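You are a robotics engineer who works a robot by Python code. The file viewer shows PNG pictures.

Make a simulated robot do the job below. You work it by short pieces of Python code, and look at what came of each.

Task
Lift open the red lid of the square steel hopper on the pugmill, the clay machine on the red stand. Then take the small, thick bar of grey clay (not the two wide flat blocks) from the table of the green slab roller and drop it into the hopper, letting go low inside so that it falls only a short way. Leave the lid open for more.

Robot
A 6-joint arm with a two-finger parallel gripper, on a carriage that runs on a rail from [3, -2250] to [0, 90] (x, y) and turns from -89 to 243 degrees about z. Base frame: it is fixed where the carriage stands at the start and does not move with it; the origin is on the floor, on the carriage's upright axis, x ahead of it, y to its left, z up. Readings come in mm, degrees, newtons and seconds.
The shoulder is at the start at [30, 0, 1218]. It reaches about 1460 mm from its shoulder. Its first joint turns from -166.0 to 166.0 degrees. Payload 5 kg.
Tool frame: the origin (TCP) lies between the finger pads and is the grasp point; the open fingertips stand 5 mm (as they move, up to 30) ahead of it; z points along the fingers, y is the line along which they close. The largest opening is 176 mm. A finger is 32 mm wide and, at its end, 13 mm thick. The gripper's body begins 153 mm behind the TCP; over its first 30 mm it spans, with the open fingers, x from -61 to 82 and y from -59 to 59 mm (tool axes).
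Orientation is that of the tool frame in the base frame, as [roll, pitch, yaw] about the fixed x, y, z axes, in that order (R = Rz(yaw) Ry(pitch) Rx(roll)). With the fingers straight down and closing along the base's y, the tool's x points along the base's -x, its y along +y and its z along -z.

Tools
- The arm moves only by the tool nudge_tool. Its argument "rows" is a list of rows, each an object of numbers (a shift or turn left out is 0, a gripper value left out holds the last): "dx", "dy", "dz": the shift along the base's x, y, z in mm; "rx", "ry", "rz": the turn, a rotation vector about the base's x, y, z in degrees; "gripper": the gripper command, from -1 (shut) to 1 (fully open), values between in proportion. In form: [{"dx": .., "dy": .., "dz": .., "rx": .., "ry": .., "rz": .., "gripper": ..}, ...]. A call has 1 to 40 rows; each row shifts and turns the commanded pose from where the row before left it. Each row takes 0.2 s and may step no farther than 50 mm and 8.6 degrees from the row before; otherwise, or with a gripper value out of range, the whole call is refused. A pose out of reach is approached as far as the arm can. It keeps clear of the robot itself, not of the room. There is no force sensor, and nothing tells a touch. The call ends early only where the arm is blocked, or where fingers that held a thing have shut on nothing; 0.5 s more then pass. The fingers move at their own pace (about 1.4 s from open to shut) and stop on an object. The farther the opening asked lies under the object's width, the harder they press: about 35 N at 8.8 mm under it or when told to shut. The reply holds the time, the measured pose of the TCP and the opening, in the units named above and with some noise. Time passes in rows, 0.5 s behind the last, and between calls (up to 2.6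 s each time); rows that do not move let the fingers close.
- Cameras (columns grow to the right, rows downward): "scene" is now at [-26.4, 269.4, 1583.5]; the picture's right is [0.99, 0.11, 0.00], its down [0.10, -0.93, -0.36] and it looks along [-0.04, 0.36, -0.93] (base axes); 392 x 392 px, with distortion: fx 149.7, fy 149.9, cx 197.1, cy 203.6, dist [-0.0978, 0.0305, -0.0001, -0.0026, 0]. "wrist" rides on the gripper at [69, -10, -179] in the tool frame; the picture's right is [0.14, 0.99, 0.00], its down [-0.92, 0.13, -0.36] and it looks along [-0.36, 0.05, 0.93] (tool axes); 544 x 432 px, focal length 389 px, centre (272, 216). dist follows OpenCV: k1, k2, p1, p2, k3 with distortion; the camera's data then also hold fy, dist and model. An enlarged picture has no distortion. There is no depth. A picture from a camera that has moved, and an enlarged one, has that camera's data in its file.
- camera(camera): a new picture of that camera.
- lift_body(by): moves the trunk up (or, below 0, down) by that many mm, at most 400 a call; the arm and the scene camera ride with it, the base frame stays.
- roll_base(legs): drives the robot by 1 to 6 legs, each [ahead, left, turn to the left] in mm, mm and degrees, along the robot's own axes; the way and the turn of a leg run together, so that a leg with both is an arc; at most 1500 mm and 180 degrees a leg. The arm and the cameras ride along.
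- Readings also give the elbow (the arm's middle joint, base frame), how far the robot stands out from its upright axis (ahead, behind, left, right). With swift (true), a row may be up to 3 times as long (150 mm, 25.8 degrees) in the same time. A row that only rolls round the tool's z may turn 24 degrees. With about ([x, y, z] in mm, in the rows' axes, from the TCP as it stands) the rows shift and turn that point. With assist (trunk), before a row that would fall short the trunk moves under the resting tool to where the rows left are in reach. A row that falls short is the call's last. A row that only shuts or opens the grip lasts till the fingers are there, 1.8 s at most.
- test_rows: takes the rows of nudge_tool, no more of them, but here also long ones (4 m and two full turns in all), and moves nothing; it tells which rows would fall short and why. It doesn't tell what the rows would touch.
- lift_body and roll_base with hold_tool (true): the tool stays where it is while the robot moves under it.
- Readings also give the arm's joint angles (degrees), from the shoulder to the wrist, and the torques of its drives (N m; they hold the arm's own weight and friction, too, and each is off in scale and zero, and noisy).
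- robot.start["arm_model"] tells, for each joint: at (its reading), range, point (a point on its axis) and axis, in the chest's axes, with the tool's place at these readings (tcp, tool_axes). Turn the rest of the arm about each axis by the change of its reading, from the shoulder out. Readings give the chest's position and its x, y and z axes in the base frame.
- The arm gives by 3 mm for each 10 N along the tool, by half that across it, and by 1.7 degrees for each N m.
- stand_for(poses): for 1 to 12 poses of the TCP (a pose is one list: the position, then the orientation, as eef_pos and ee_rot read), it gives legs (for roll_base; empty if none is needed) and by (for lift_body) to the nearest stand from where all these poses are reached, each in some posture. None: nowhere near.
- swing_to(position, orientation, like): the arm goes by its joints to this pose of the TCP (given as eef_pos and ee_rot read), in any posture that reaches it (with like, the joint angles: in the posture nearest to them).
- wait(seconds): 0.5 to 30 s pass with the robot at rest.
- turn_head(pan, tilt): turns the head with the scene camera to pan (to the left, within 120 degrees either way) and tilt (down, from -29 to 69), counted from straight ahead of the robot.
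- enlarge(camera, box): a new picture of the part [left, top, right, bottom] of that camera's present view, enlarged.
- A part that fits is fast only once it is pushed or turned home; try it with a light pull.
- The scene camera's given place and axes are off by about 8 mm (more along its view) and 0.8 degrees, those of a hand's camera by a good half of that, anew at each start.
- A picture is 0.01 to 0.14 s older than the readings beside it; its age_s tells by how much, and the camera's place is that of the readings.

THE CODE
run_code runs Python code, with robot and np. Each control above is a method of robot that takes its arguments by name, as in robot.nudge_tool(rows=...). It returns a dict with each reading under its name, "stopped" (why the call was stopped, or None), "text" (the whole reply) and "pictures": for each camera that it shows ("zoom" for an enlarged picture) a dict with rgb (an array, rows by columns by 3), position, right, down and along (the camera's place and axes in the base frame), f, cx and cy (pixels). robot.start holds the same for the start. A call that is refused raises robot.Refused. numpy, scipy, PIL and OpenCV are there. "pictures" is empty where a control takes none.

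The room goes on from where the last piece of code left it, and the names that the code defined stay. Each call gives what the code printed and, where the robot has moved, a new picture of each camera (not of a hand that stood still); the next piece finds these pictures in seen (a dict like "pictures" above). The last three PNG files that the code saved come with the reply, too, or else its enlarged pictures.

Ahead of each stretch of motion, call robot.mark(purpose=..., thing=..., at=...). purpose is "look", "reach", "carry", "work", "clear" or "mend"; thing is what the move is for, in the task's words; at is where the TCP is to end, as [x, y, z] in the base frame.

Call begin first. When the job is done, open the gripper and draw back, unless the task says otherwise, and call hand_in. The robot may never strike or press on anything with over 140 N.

Request:
begin()

```text
The code runs in /workdir/runs/start0.
time_s: 0.0
eef_pos: [644.8, 331.4, 1345.9]
ee_rot: [180.0, 0.1, 180.0]
gripper_width: 176.0
joint angles: [-28.2, 18.4, 0.0, 94.5, 0.0, 67.0, 28.2]
joint torques: [-0.1, -30.77, 0.68, -29.06, -0.13, 0.12, 0.31]
elbow: [249.0, 117.2, 1819.0]
trunk travel left (down, up): [-185.0, 165.0]
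robot x, y, heading: [-1.4, -0.8, -0.1]
stands out: [711.0, 247.0, 451.0, 2480.0]
chest position: [-0.2, -1.2, 1218.3]
chest axes: [[1.0, 0.0, 0.0], [0.0, 1.0, 0.0], [0.0, 0.0, 1.0]]
head pan, tilt: [96.1, 68.8]
at 0 s; pictures: scene, wrist
```

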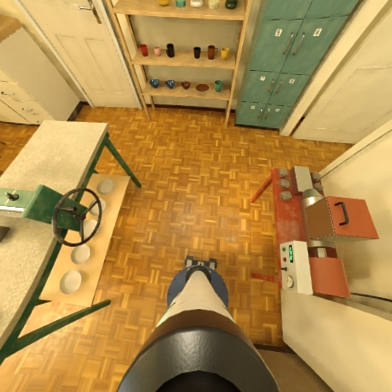

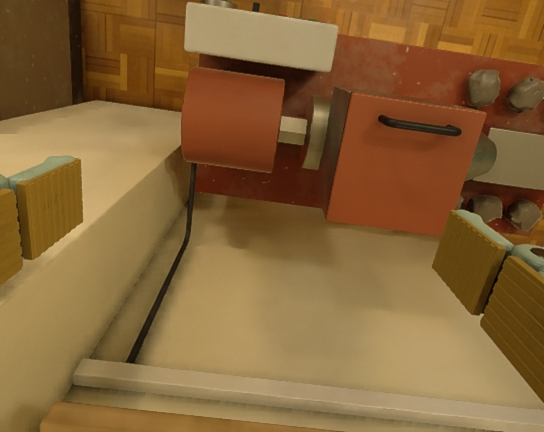

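```python
s=robot.start
for k,v in s.items():
    if k!='pictures': print(k,v)
for c,p in s['pictures'].items():
    print(c,{k:v for k,v in p.items() if k!='rgb'})
z1=robot.enlarge(camera='scene',box=[262,160,392,290])
z2=robot.enlarge(camera='scene',box=[0,120,150,330])
print(z1['text'])
print({k:v for k,v in z1['pictures']['zoom'].items() if k!='rgb'})
```

```text
stopped None
text time_s: 0.0
eef_pos: [644.8, 331.4, 1345.9]
ee_rot: [180.0, 0.1, 180.0]
gripper_width: 176.0
joint angles: [-28.2, 18.4, 0.0, 94.5, 0.0, 67.0, 28.2]
joint torques: [-0.1, -30.77, 0.68, -29.06, -0.13, 0.12, 0.31]
elbow: [249.0, 117.2, 1819.0]
trunk travel left (down, up): [-185.0, 165.0]
robot x, y, heading: [-1.4, -0.8, -0.1]
stands out: [711.0, 247.0, 451.0, 2480.0]
chest position: [-0.2, -1.2, 1218.3]
chest axes: [[1.0, 0.0, 0.0], [0.0, 1.0, 0.0], [0.0, 0.0, 1.0]]
head pan, tilt: [96.1, 68.8]
time_s 0.0
eef_pos [644.8, 331.4, 1345.9]
ee_rot [180.0, 0.1, 180.0]
gripper_width 176.0
joint angles [-28.2, 18.4, 0.0, 94.5, 0.0, 67.0, 28.2]
joint torques [-0.1, -30.77, 0.68, -29.06, -0.13, 0.12, 0.31]
elbow [249.0, 117.2, 1819.0]
trunk travel left (down, up) [-185.0, 165.0]
robot x, y, heading [-1.4, -0.8, -0.1]
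stands out [711.0, 247.0, 451.0, 2480.0]
chest position [-0.2, -1.2, 1218.3]
chest axes [[1.0, 0.0, 0.0], [0.0, 1.0, 0.0], [0.0, 0.0, 1.0]]
head pan, tilt [96.1, 68.8]
arm_model {'at': [-28.25, 18.44, 0.0, 94.53, 0.0, 67.04, 28.24], 'range': [[-164.0, 164.0], [-84.0, 118.0], [0.0, 0.0], [2.0, 147.0], [-164.0, 164.0], [-115.0, 115.0], [-172.0, 172.0]], 'point': [[30.0, 0.0, -178.0], [30.0, 0.0, 0.0], [84.3, 29.2, 184.9], [248.6, 117.4, 602.0], [386.2, 191.4, 584.7], [645.6, 330.7, 459.9], [645.6, 330.7, 389.9]], 'axis': [[0.0, 0.0, -1.0], [-0.4733, 0.8809, 0.0], [0.0, 0.0, 0.0], [-0.4733, 0.8809, 0.0], [0.8111, 0.4358, -0.3902], [-0.4733, 0.8809, 0.0], [-0.0001, -0.0001, -1.0]], 'slides': [False, False, False, False, False, False, False], 'tcp': [645.6, 330.7, 126.9], 'tool_axes': [[-1.0, -0.0001, 0.0001], [-0.0001, 1.0, -0.0001], [-0.0001, -0.0001, -1.0]]}
scene {'position': array([ -26.4,  269.4, 1583.5]), 'right': array([0.9943, 0.1064, 0.    ]), 'down': array([ 0.0992, -0.9267, -0.3624]), 'along': array([-0.0385,  0.3603, -0.932 ]), 'f': 149.7, 'cx': 197.1, 'cy': 203.6, 'fy': 149.9, 'dist': array([-0.0978,  0.0305, -0.0001, -0.0026,  0.    ]), 'model': 'radial', 'age_s': 0.025}
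wrist {'position': array([ 577.5,  320.4, 1523.7]), 'right': array([-1.378e-01,  9.905e-01,  2.000e-04]), 'down': array([0.9235, 0.1284, 0.3616]), 'along': array([ 0.3581,  0.05  , -0.9323]), 'f': 388.9, 'cx': 272.0, 'cy': 216.0, 'age_s': 0.032}
2.68 times; it has an f, cx and cy of its own
{'position': array([ -26.4,  269.4, 1583.5]), 'right': array([0.9943, 0.1064, 0.    ]), 'down': array([ 0.0992, -0.9267, -0.3624]), 'along': array([-0.0385,  0.3603, -0.932 ]), 'f': 401.4, 'cx': -178.3, 'cy': 133.3, 'age_s': 0.025}
at 0 s; pictures: 002_zoom.png, 003_zoom.png
```

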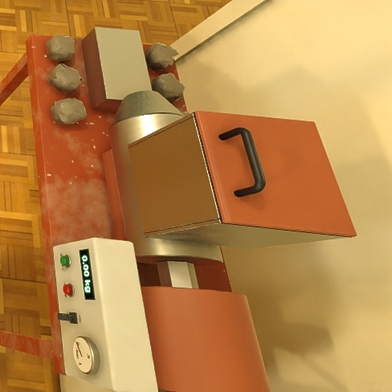

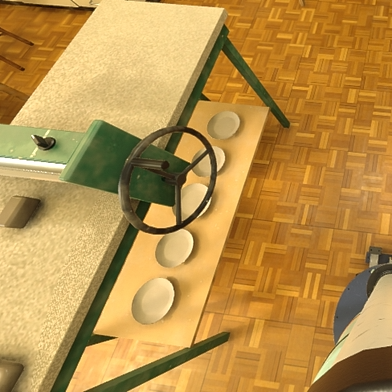

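```python
import cv2
from PIL import Image
from scipy.spatial.transform import Rotation as Rot
def ray(p,u,v):
    if 'dist' in p and p['dist'] is not None:
        K=np.array([[p['f'],0,p['cx']],[0,p.get('fy',p['f']),p['cy']],[0,0,1]])
        x,y=cv2.undistortPointsIter(np.array([[[u,v]]],float),K,np.array(p['dist'],float),None,None,(3,100,1e-9))[0,0]
    else:
        x=(u-p['cx'])/p['f']; y=(v-p['cy'])/p.get('fy',p['f'])
    d=np.array(p['along'])+x*np.array(p['right'])+y*np.array(p['down'])
    return np.array(p['position'],float), d/np.linalg.norm(d)
def proj(p,X):
    X=np.atleast_2d(np.array(X,float))-np.array(p['position'])
    c=np.stack([X@p['right'],X@p['down'],X@p['along']],1)
    if 'dist' in p and p['dist'] is not None:
        K=np.array([[p['f'],0,p['cx']],[0,p.get('fy',p['f']),p['cy']],[0,0,1]])
        return cv2.projectPoints(c,np.zeros(3),np.zeros(3),K,np.array(p['dist'],float))[0][:,0]
    return np.stack([p['cx']+p['f']*c[:,0]/c[:,2],p['cy']+p['f']*c[:,1]/c[:,2]],1)
def tri(*obs):
    A=np.zeros((3,3));b=np.zeros(3);R=[]
    for p,u,v in obs:
        o,d=ray(p,u,v);M=np.eye(3)-np.outer(d,d);A+=M;b+=M@o;R.append((o,M))
    X=np.linalg.solve(A,b)
    return X.round(1),[round(float(np.linalg.norm(M@(X-o))),1) for o,M in R]
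def onz(p,u,v,z):
    o,d=ray(p,u,v);return (o+d*(z-o[2])/d[2]).round(1)
def save(p,name,scale=2):
    im=Image.fromarray(np.array(p['rgb'],np.uint8))
    im.resize((im.width*scale,im.height*scale),Image.LANCZOS).save(name)
def zoom(cam,box):
    return robot.enlarge(camera=cam,box=box)['pictures']['zoom']
S0=zoom('scene',[315,185,385,255])
W0=zoom('wrist',[315,80,495,240])
save(S0,'s0.png');save(W0,'w0.png')
print(S0['rgb'].shape,W0['rgb'].shape)
```

```text
(392, 392, 3) (432, 544, 3)
at 0 s; pictures: s0.png, w0.png
```

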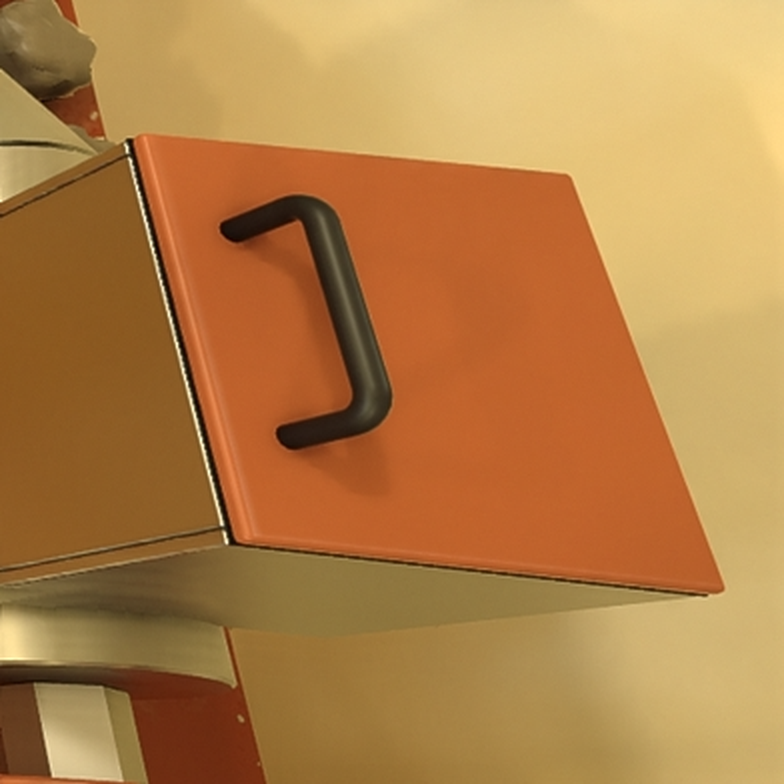

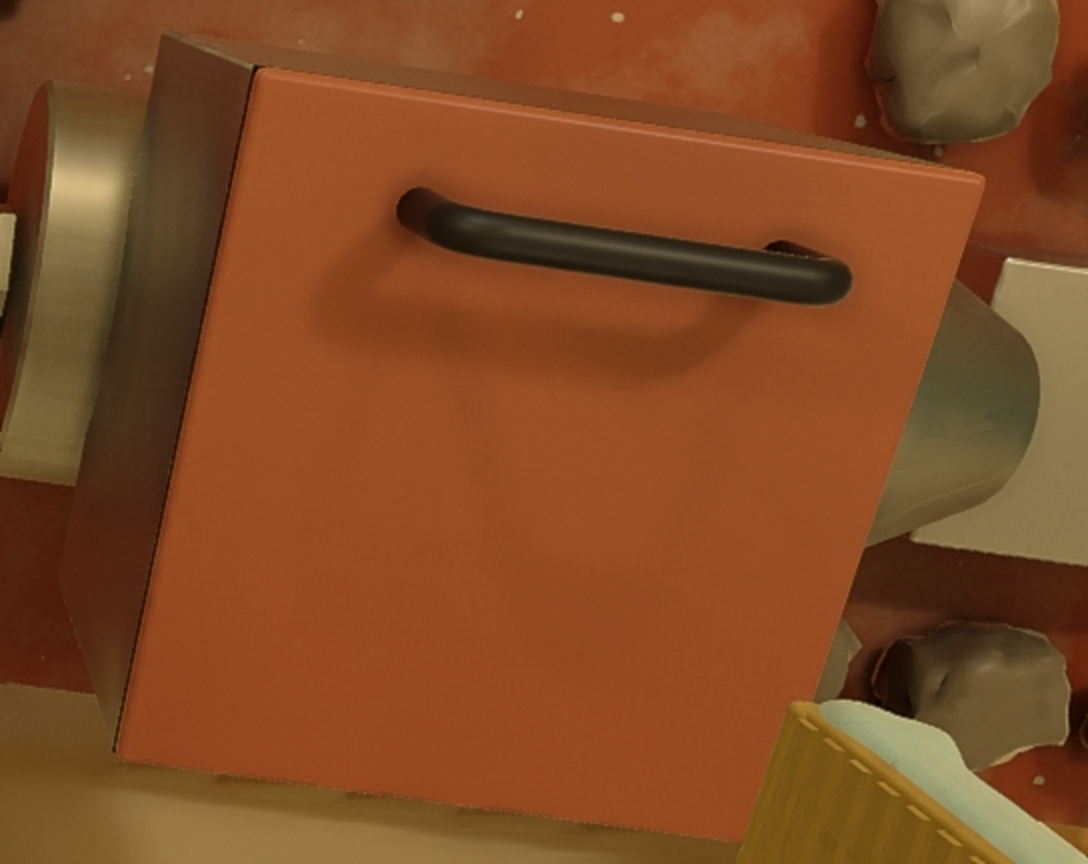

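```python
def T(a,b): return tri((S0,a[0]/2,a[1]/2),(W0,b[0]/2,b[1]/2))
print('front -y',T((243,540),(260,70)))
print('front +y',T((143,136),(984,177)))
print('back -y',T((723,589),(120,757)))
print('foot -y',T((288,437),(415,207)))
print('foot +y',T((231,231),(783,258)))
print('bar -y',T((375,408),(450,226)))
print('bar +y',T((318,208),(835,281)))
for z in (920,940,960,980):
  print(z,[onz(S0,u/2,v/2,z) for u,v in [(243,540),(143,136),(723,589),(570,175)]],[onz(W0,u/2,v/2,z) for u,v in [(260,70),(984,177),(120,757)]])
```

```text
front -y (array([598.5, 438.2, 939.7]), [1.7, 1.7])
front +y (array([598.4, 633.1, 942.9]), [4.3, 4.3])
back -y (array([796.4, 438.2, 940.9]), [1.5, 1.5])
foot -y (array([627.2, 486.4, 942.6]), [1.9, 1.9])
foot +y (array([626.5, 586.2, 944. ]), [3.8, 3.8])
bar -y (array([627.3, 487.7, 980.9]), [0.5, 0.5])
bar +y (array([626.8, 582.1, 984. ]), [4.0, 4.0])
920 [array([617.4, 441.6, 920. ]), array([618.6, 641. , 920. ]), array([822.9, 442.1, 920. ]), array([822.4, 641.7, 920. ])] [array([599.1, 443.9, 920. ]), array([599.2, 650.5, 920. ]), array([804.3, 444.1, 920. ])]
940 [array([598. , 436.4, 940. ]), array([599.2, 629.8, 940. ]), array([797.3, 436.9, 940. ]), array([796.8, 630.5, 940. ])] [array([598.4, 439.8, 940. ]), array([598.5, 639.6, 940. ]), array([796.8, 440. , 940. ])]
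960 [array([578.6, 431.2, 960. ]), array([579.8, 618.6, 960. ]), array([771.7, 431.7, 960. ]), array([771.2, 619.3, 960. ])] [array([597.6, 435.8, 960. ]), array([597.8, 628.7, 960. ]), array([789.2, 435.9, 960. ])]
980 [array([559.2, 426. , 980. ]), array([560.3, 607.4, 980. ]), array([746.1, 426.4, 980. ]), array([745.6, 608. , 980. ])] [array([596.9, 431.7, 980. ]), array([597. , 617.7, 980. ]), array([781.7, 431.8, 980. ])]
at 0 s; pictures: none, as the robot has not moved
```

```python
Sa=robot.camera(camera='scene')['pictures']['scene']; save(Sa,'sa.png',3)
Wa=robot.camera(camera='wrist')['pictures']['wrist']; save(Wa,'wa.png',2)
Sb=zoom('scene',[242,242,392,392]); save(Sb,'sb.png',2)
```

```text
at 0 s; pictures: sa.png, wa.png, sb.png
```

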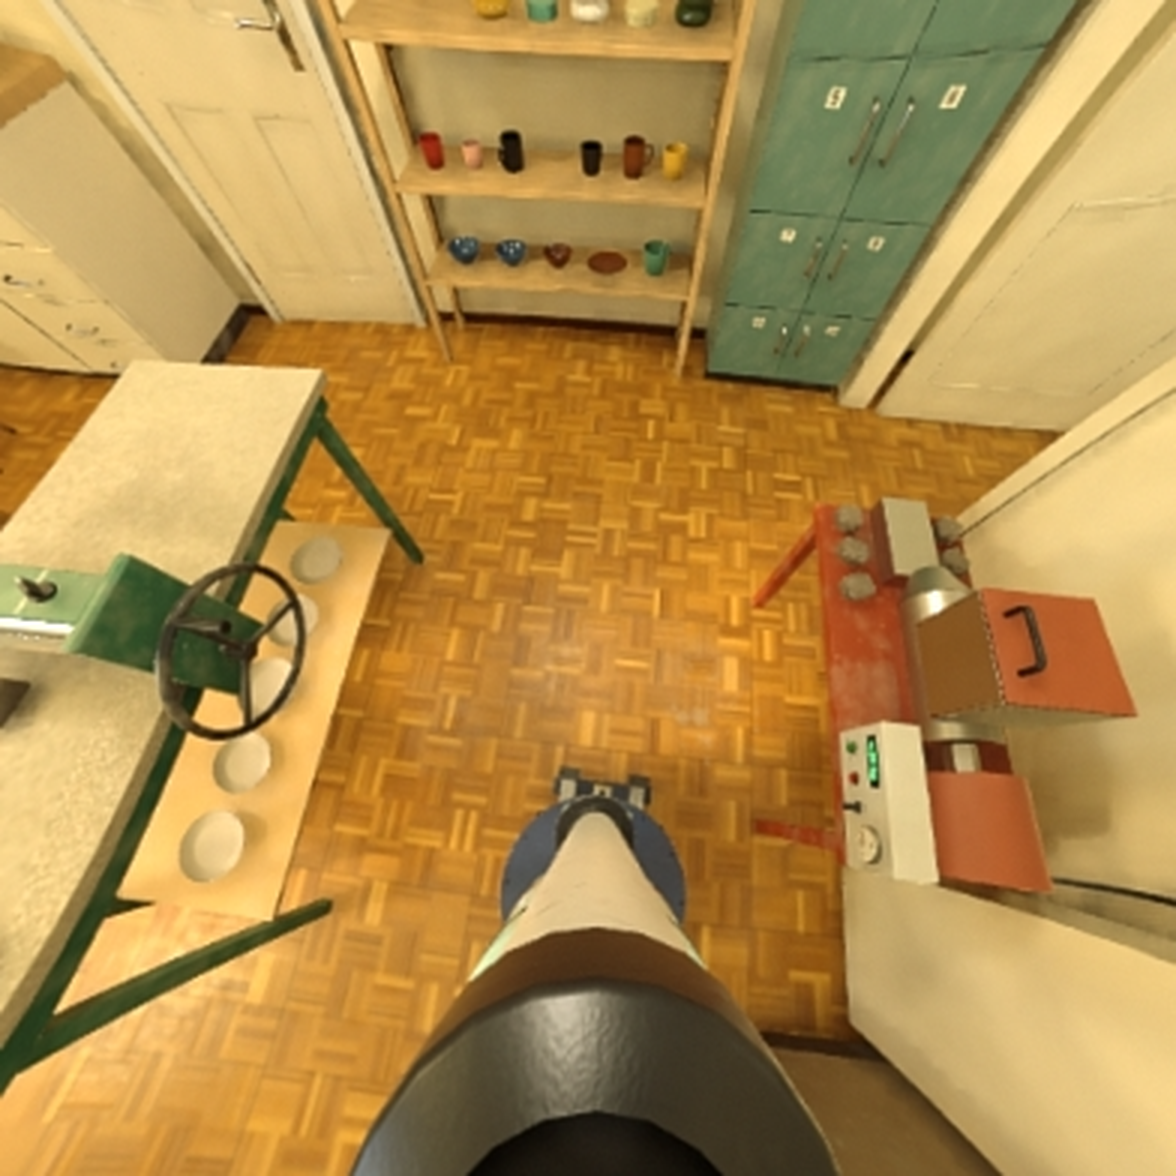

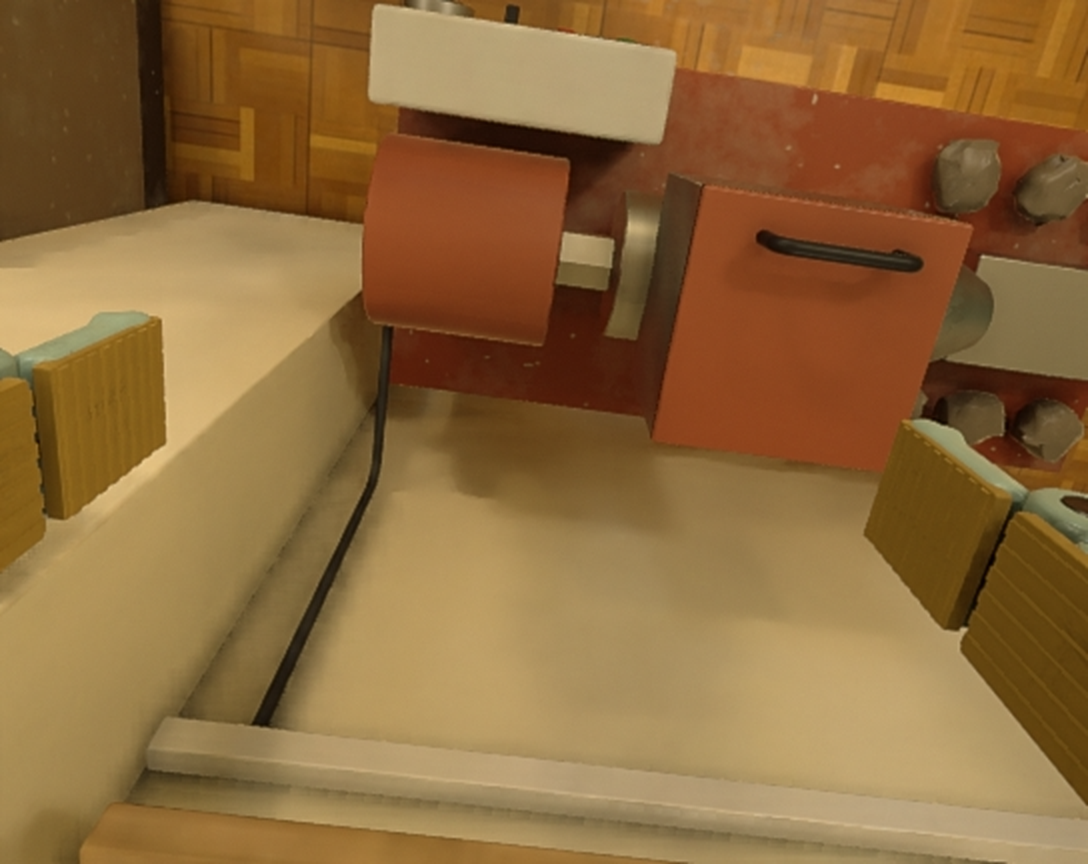

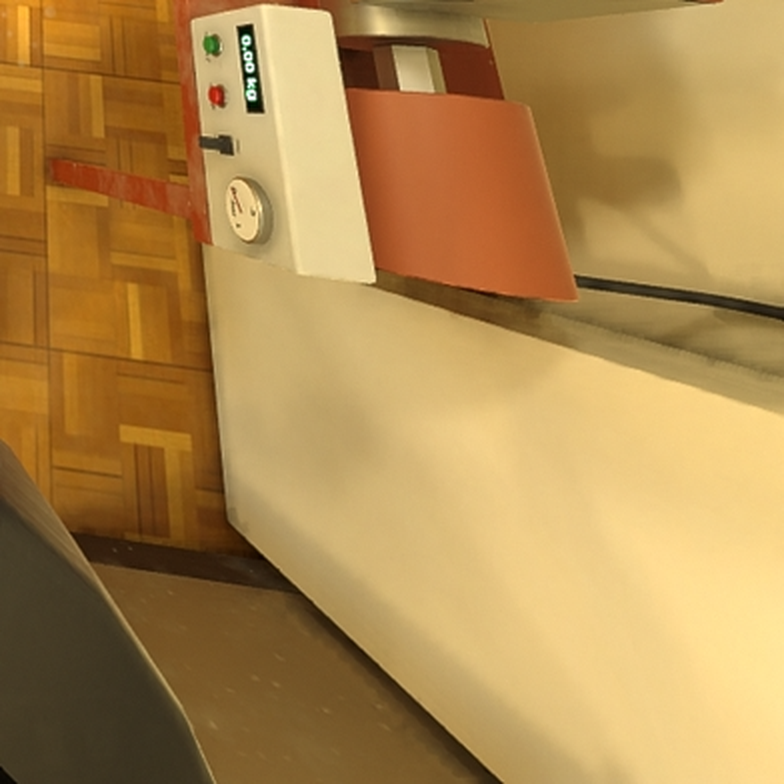

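```python
robot.mark(purpose='look',thing='hopper lid and the wall behind it',at=[645,331,1346])
r=robot.turn_head(pan=42,tilt=32)
print(r['text'])
S1=robot.camera(camera='scene')['pictures']['scene']; save(S1,'s1.png',3)
print({k:v for k,v in S1.items() if k!='rgb'})
```

```text
time_s: 1.6
eef_pos: [644.8, 331.4, 1345.9]
ee_rot: [180.0, 0.1, 180.0]
gripper_width: 176.0
joint angles: [-28.2, 18.4, 0.0, 94.5, 0.0, 67.0, 28.2]
joint torques: [-0.18, -31.19, 1.1, -29.38, -0.13, 0.11, 0.23]
elbow: [249.0, 117.2, 1819.0]
trunk travel left (down, up): [-185.0, 165.0]
robot x, y, heading: [-1.4, -0.8, -0.1]
stands out: [711.0, 247.0, 451.0, 2480.0]
chest position: [-0.2, -1.2, 1218.3]
chest axes: [[1.0, 0.0, 0.0], [0.0, 1.0, 0.0], [0.0, 0.0, 1.0]]
head pan, tilt: [42.1, 32.1]
{'position': array([  53.1,  275.9, 1636. ]), 'right': array([ 0.6699, -0.7425,  0.    ]), 'down': array([-0.3943, -0.3557, -0.8474]), 'along': array([ 0.6292,  0.5676, -0.531 ]), 'f': 149.7, 'cx': 197.1, 'cy': 203.6, 'fy': 149.9, 'dist': array([-0.0978,  0.0305, -0.0001, -0.0026,  0.    ]), 'model': 'radial', 'age_s': 0.021}
at 2 s; pictures: scene, wrist, s1.png
```

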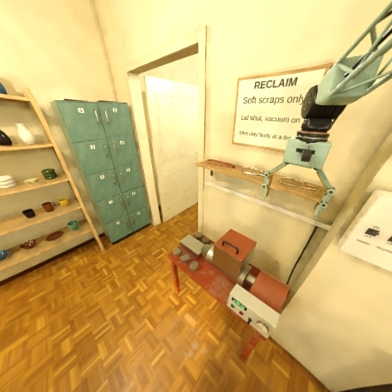

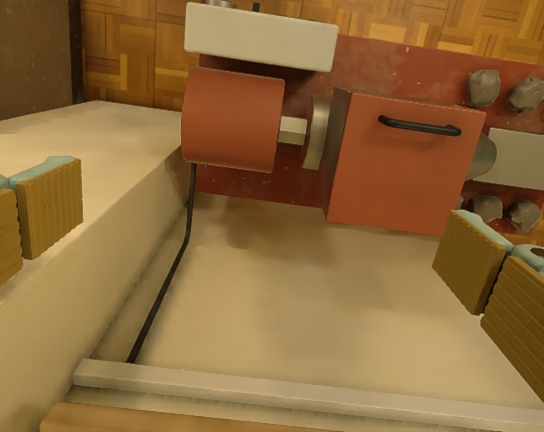

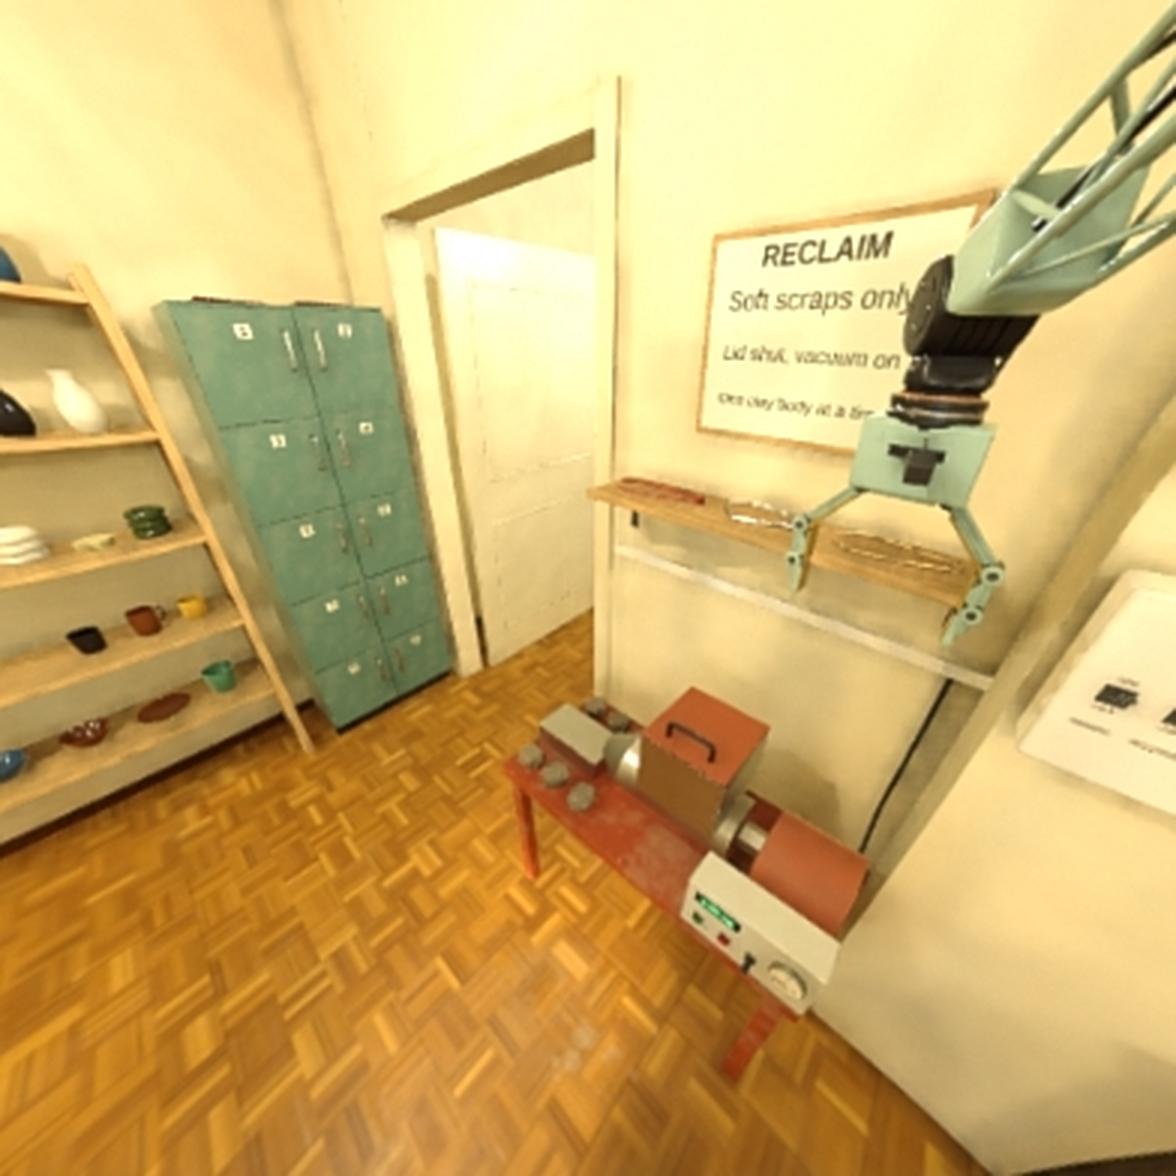

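```python
S1g=zoom('scene',[255,120,355,235]); save(S1g,'s1g.png',3)
S1h=zoom('scene',[200,220,266,286]); save(S1h,'s1h.png',2)
S1s=zoom('scene',[190,140,290,240]); save(S1s,'s1s.png',2)
```

```text
at 2 s; pictures: s1g.png, s1h.png, s1s.png
```

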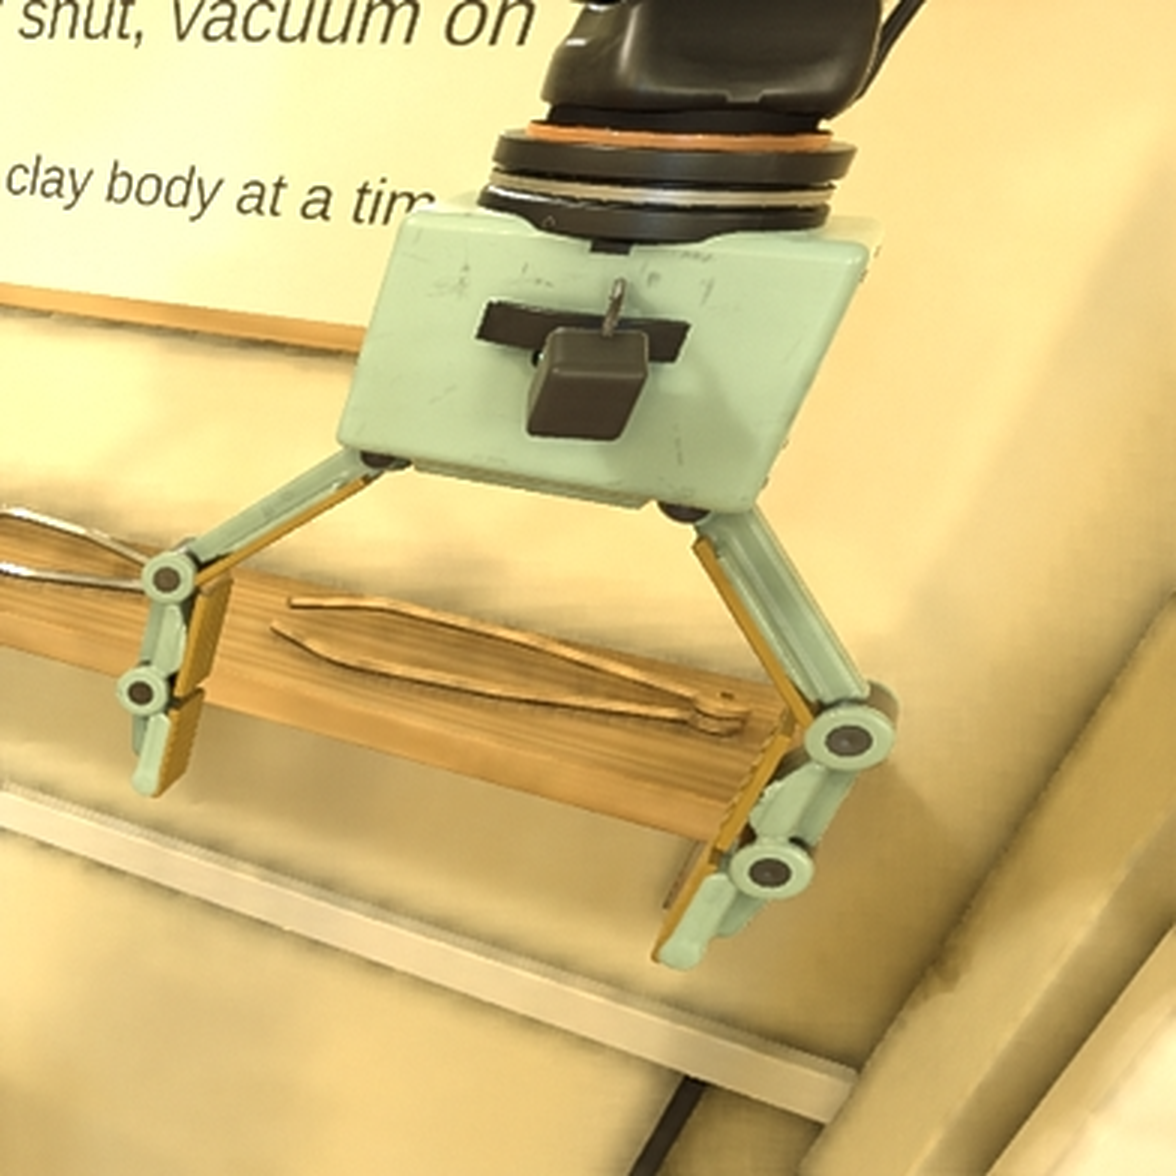

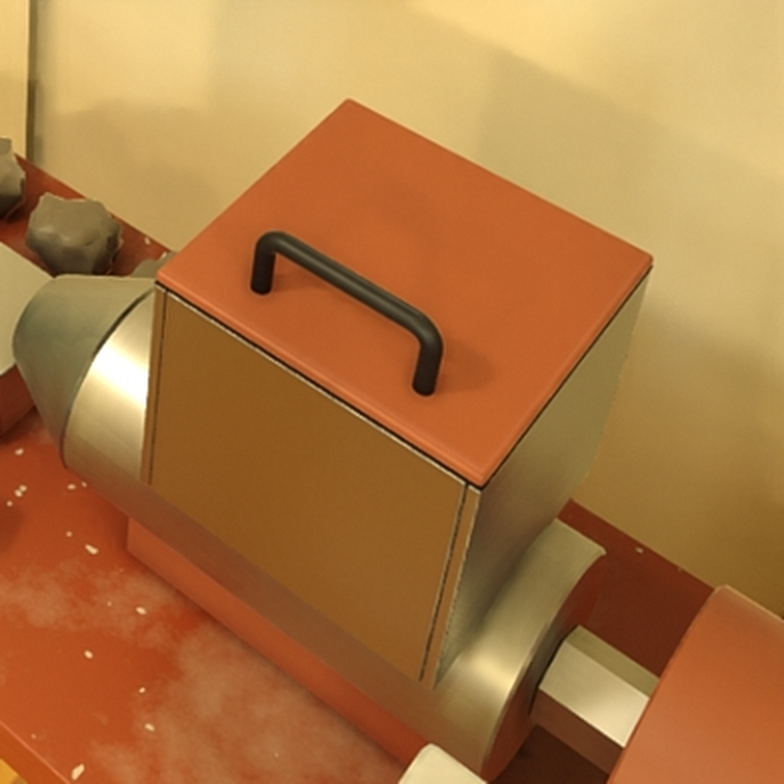

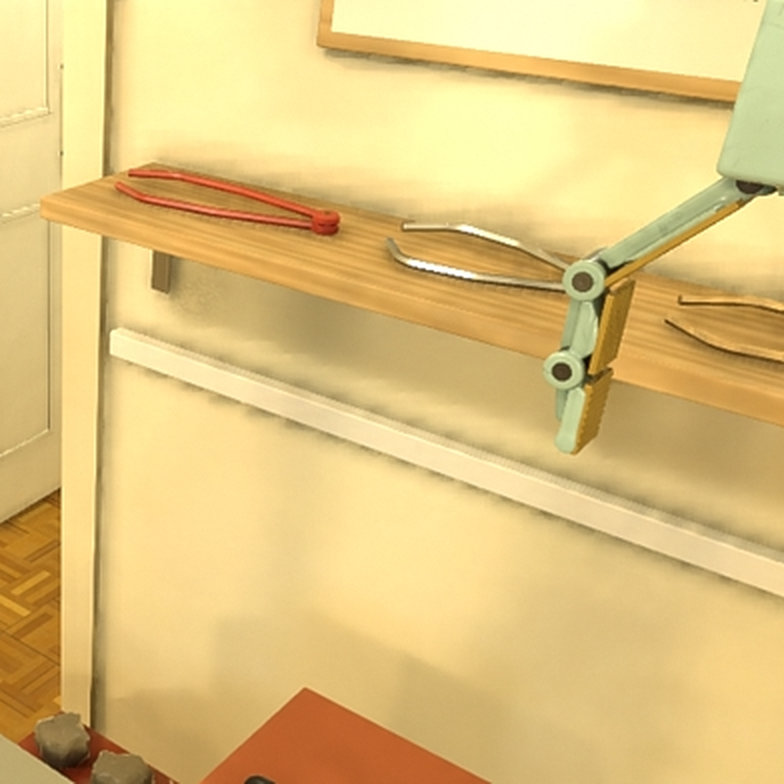

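```python
def xz(*obs):
    A=[];b=[]
    for p,u,v in obs:
        o,d=ray(p,u,v);n=np.array([d[2],-d[0]]);n/=np.linalg.norm(n);A.append(n);b.append(n@o[[0,2]])
    return np.linalg.lstsq(np.array(A),np.array(b),rcond=None)[0].round(1)
def onx(p,u,v,x):
    o,d=ray(p,u,v);return (o+d*(x-o[0])/d[0]).round(1)
def ony(p,u,v,y):
    o,d=ray(p,u,v);return (o+d*(y-o[1])/d[1]).round(1)
print('shelf low front',xz((Wa,115/2,803/2),(S1s,784/2,420/2)),xz((Wa,600/2,853/2),(S1s,42/2,218/2)))
print('shelf top front',xz((Wa,85/2,845/2),(S1s,784/2,390/2)))
print('duct low front',tri((Wa,165/2,717/2),(S1g,828/3,1122/3)))
print('duct top wall',tri((Wa,148/2,768/2),(S1g,857/3,1070/3)))
print('lid',tri((S1h,483/2,477/2),(W0,130,35)),tri((S1h,160/2,274/2),(W0,492,88.5)),tri((S1h,652/2,259/2),(W0,60,378.5)))
print('feet',tri((S1h,424/2,388/2),(W0,415/2,207/2)),tri((S1h,261/2,288/2),(W0,783/2,258/2)))
print('bar',xz((S1h,350/2,280/2),(W0,640/2,255/2)),xz((S0,347/2,305/2),(W0,640/2,255/2)))
print('hopper front bottom',onx(S1h,432/2,686/2,598),onx(S1h,478/2,490/2,598))
for n,(u,v) in dict(tipR=(662,965),tipRo=(695,965),j2=(770,872),j2o=(812,875),j1=(850,740),j1o=(893,742),j0=(685,510),tipL=(155,797),j2L=(142,692),j1L=(168,578),j0L=(378,455)).items():
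    print(n,onx(S1g,u/3,v/3,645-16)-np.array([644.8,331.4,1345.9]))
```

```text
shelf low front [ 832.9 1301.8] [ 850.6 1286.5]
shelf top front [ 831.  1321.8]
duct low front (array([ 987.4,  114.7, 1092.9]), [1.9, 1.9])
duct top wall (array([1008.6,  113.5, 1117.9]), [1.5, 1.5])
lid (array([598.3, 437.8, 941.5]), [1.7, 1.7]) (array([598. , 632. , 943.4]), [5.0, 5.0]) (array([800.6, 439. , 929.3]), [3.1, 3.1])
feet (array([627.3, 486.2, 940.4]), [2.7, 2.7]) (array([626.3, 585.5, 943.3]), [4.8, 4.8])
bar [627.6 981.7] [627.6 981.7]
hopper front bottom [598.  434.8 767.7] [598.  436.7 931.1]
tipR [-15.8 -93.3  -8.4]
tipRo [ -15.8 -101.4   -4.4]
j2 [ -15.8 -106.6   36.7]
j2o [ -15.8 -116.4   39.7]
j1 [ -15.8 -107.6   86.4]
j1o [ -15.8 -116.9   88.9]
j0 [-15.8 -43.3 146. ]
tipL [-15.8  85.6  -8.1]
j2L [-15.8 101.9  36.1]
j1L [-15.8 103.6  85.7]
j0L [-15.8  45.5 146.2]
at 2 s; pictures: none, as the robot has not moved
```

```python
print('pillar floor',onz(Wa,95,101,0),onz(Wa,180,112,0),onz(Sb,228/2,520/2,0),onz(Sb,205/2,260/2,0))
xp=onz(Wa,95,101,0)[0]
print('pillar corner edge',[onx(Wa,u/2,v/2,xp) for u,v in [(330,320),(200,435),(0,608)]],[onx(Sb,u/2,v/2,xp) for u,v in [(540,340),(780,408)]])
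print('pillar wall junction',[onx(Wa,u/2,v/2,1008) for u,v in [(370,410),(250,600),(180,708)]])
print('shelf end',onx(Wa,115/2,803/2,833),onx(S1s,21,109,833))
print('motor',tri((Sb,577/2,300/2),(Wa,368/2,320/2)),tri((Sb,530/2,105/2),(Wa,545/2,345/2)))
print('box',tri((Sb,374/2,281/2),(Wa,369/2,100/2)),tri((Sb,330/2,12/2),(Wa,661/2,143/2)),tri((Sb,298/2,274/2),(Wa,374/2,7/2)))
S1w=zoom('scene',[285,10,392,150]); save(S1w,'s1w.png',2)
S1p=zoom('scene',[270,160,392,310]); save(S1p,'s1p.png',2)
S1m=zoom('scene',[160,215,300,355]); save(S1m,'s1m.png',2)
```

```text
pillar floor [ 794.1 -322.9    0. ] [790.3  -3.4   0. ] [ 813.9 -334.2    0. ] [816.5  59.2   0. ]
pillar corner edge [array([794.1, 121.9, 713.1]), array([ 794.1,  121.8, 1046.5]), array([ 794.1,  120. , 1246. ])] [array([794.1, 114.1, 689.7]), array([794.1, 121.3, 884.8])]
pillar wall junction [array([1008. ,  112.5,  405.3]), array([1008. ,  110.9,  920.5]), array([1008. ,  109.3, 1062.3])]
shelf end [ 833.   193.3 1301.7] [ 833.   993.6 1294.2]
motor (array([777.7, 167.2, 756.6]), [3.1, 3.1]) (array([777.3, 347.3, 760.8]), [2.1, 2.1])
box (array([574. , 160.9, 765.4]), [0.6, 0.6]) (array([573.6, 424.3, 768.1]), [3.2, 3.2]) (array([499.5, 160. , 765.6]), [1.6, 1.6])
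at 2 s; pictures: s1w.png, s1p.png, s1m.png
```

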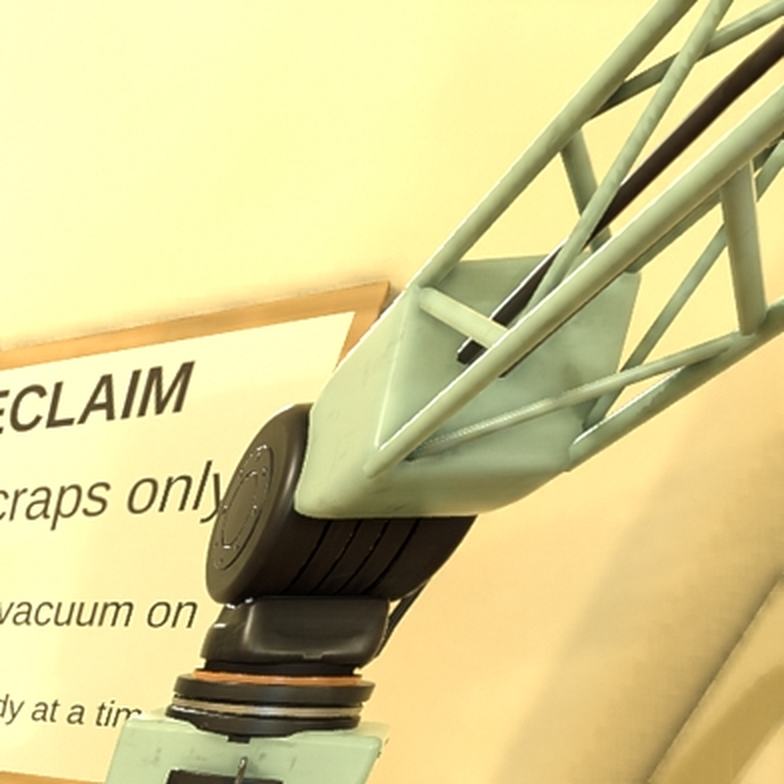

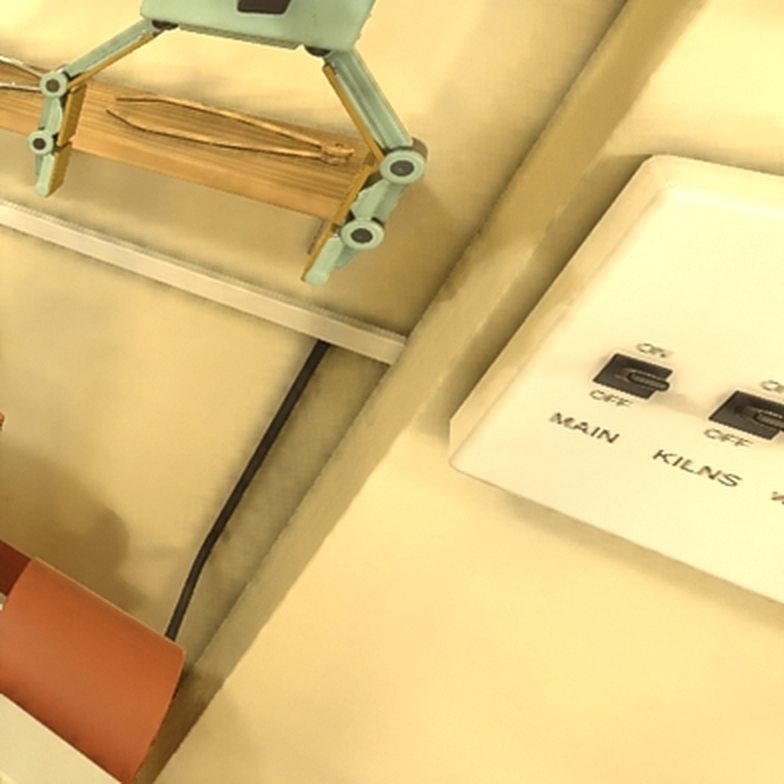

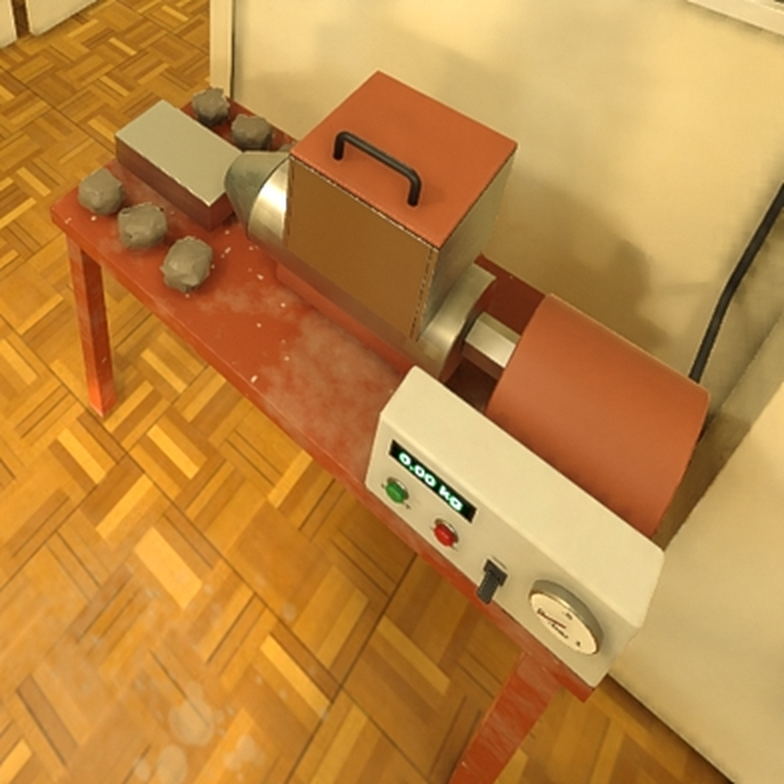

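```python
F1=zoom('scene',[305,178,345,218]); 
def rect_x(p,x,y0,y1,z0,z1,s,name,grid=10):
    ys=np.arange(y0,y1,-1/s if y1<y0 else 1/s); zs=np.arange(z1,z0,-1/s)
    Y,Z=np.meshgrid(ys,zs); P=np.stack([np.full(Y.size,x),Y.ravel(),Z.ravel()],1)
    uv=proj(p,P).astype(np.float32)
    im=cv2.remap(np.array(p['rgb'],np.uint8),uv[:,0].reshape(Y.shape),uv[:,1].reshape(Y.shape),cv2.INTER_CUBIC)
    ov=im.copy()
    for y in range(int(np.ceil(min(y0,y1)/grid)*grid),int(max(y0,y1)),grid):
        c=int(abs(y-y0)*s); cv2.line(ov,(c,0),(c,im.shape[0]),(0,0,255),1); cv2.putText(im,str(y),(c+1,12),0,0.35,(0,0,0),1); cv2.putText(ov,str(y),(c+1,12),0,0.35,(0,0,0),1)
    for z in range(int(np.ceil(z0/grid)*grid),int(z1),grid):
        c=int((z1-z)*s); cv2.line(ov,(0,c),(im.shape[1],c),(0,0,255),1); cv2.putText(im,str(z),(0,c-1),0,0.35,(0,0,0),1); cv2.putText(ov,str(z),(0,c-1),0,0.35,(0,0,0),1)
    Image.fromarray(cv2.addWeighted(im,0.75,ov,0.25,0)).save(name)
rect_x(F1,629,270,180,1320,1460,7,'f1.png')
H1=zoom('scene',[215,232,245,262])
rect_x(H1,627,620,450,910,1010,6,'h1.png')
save(F1,'f1raw.png',2)
```

```text
at 2 s; pictures: f1.png, h1.png, f1raw.png
```

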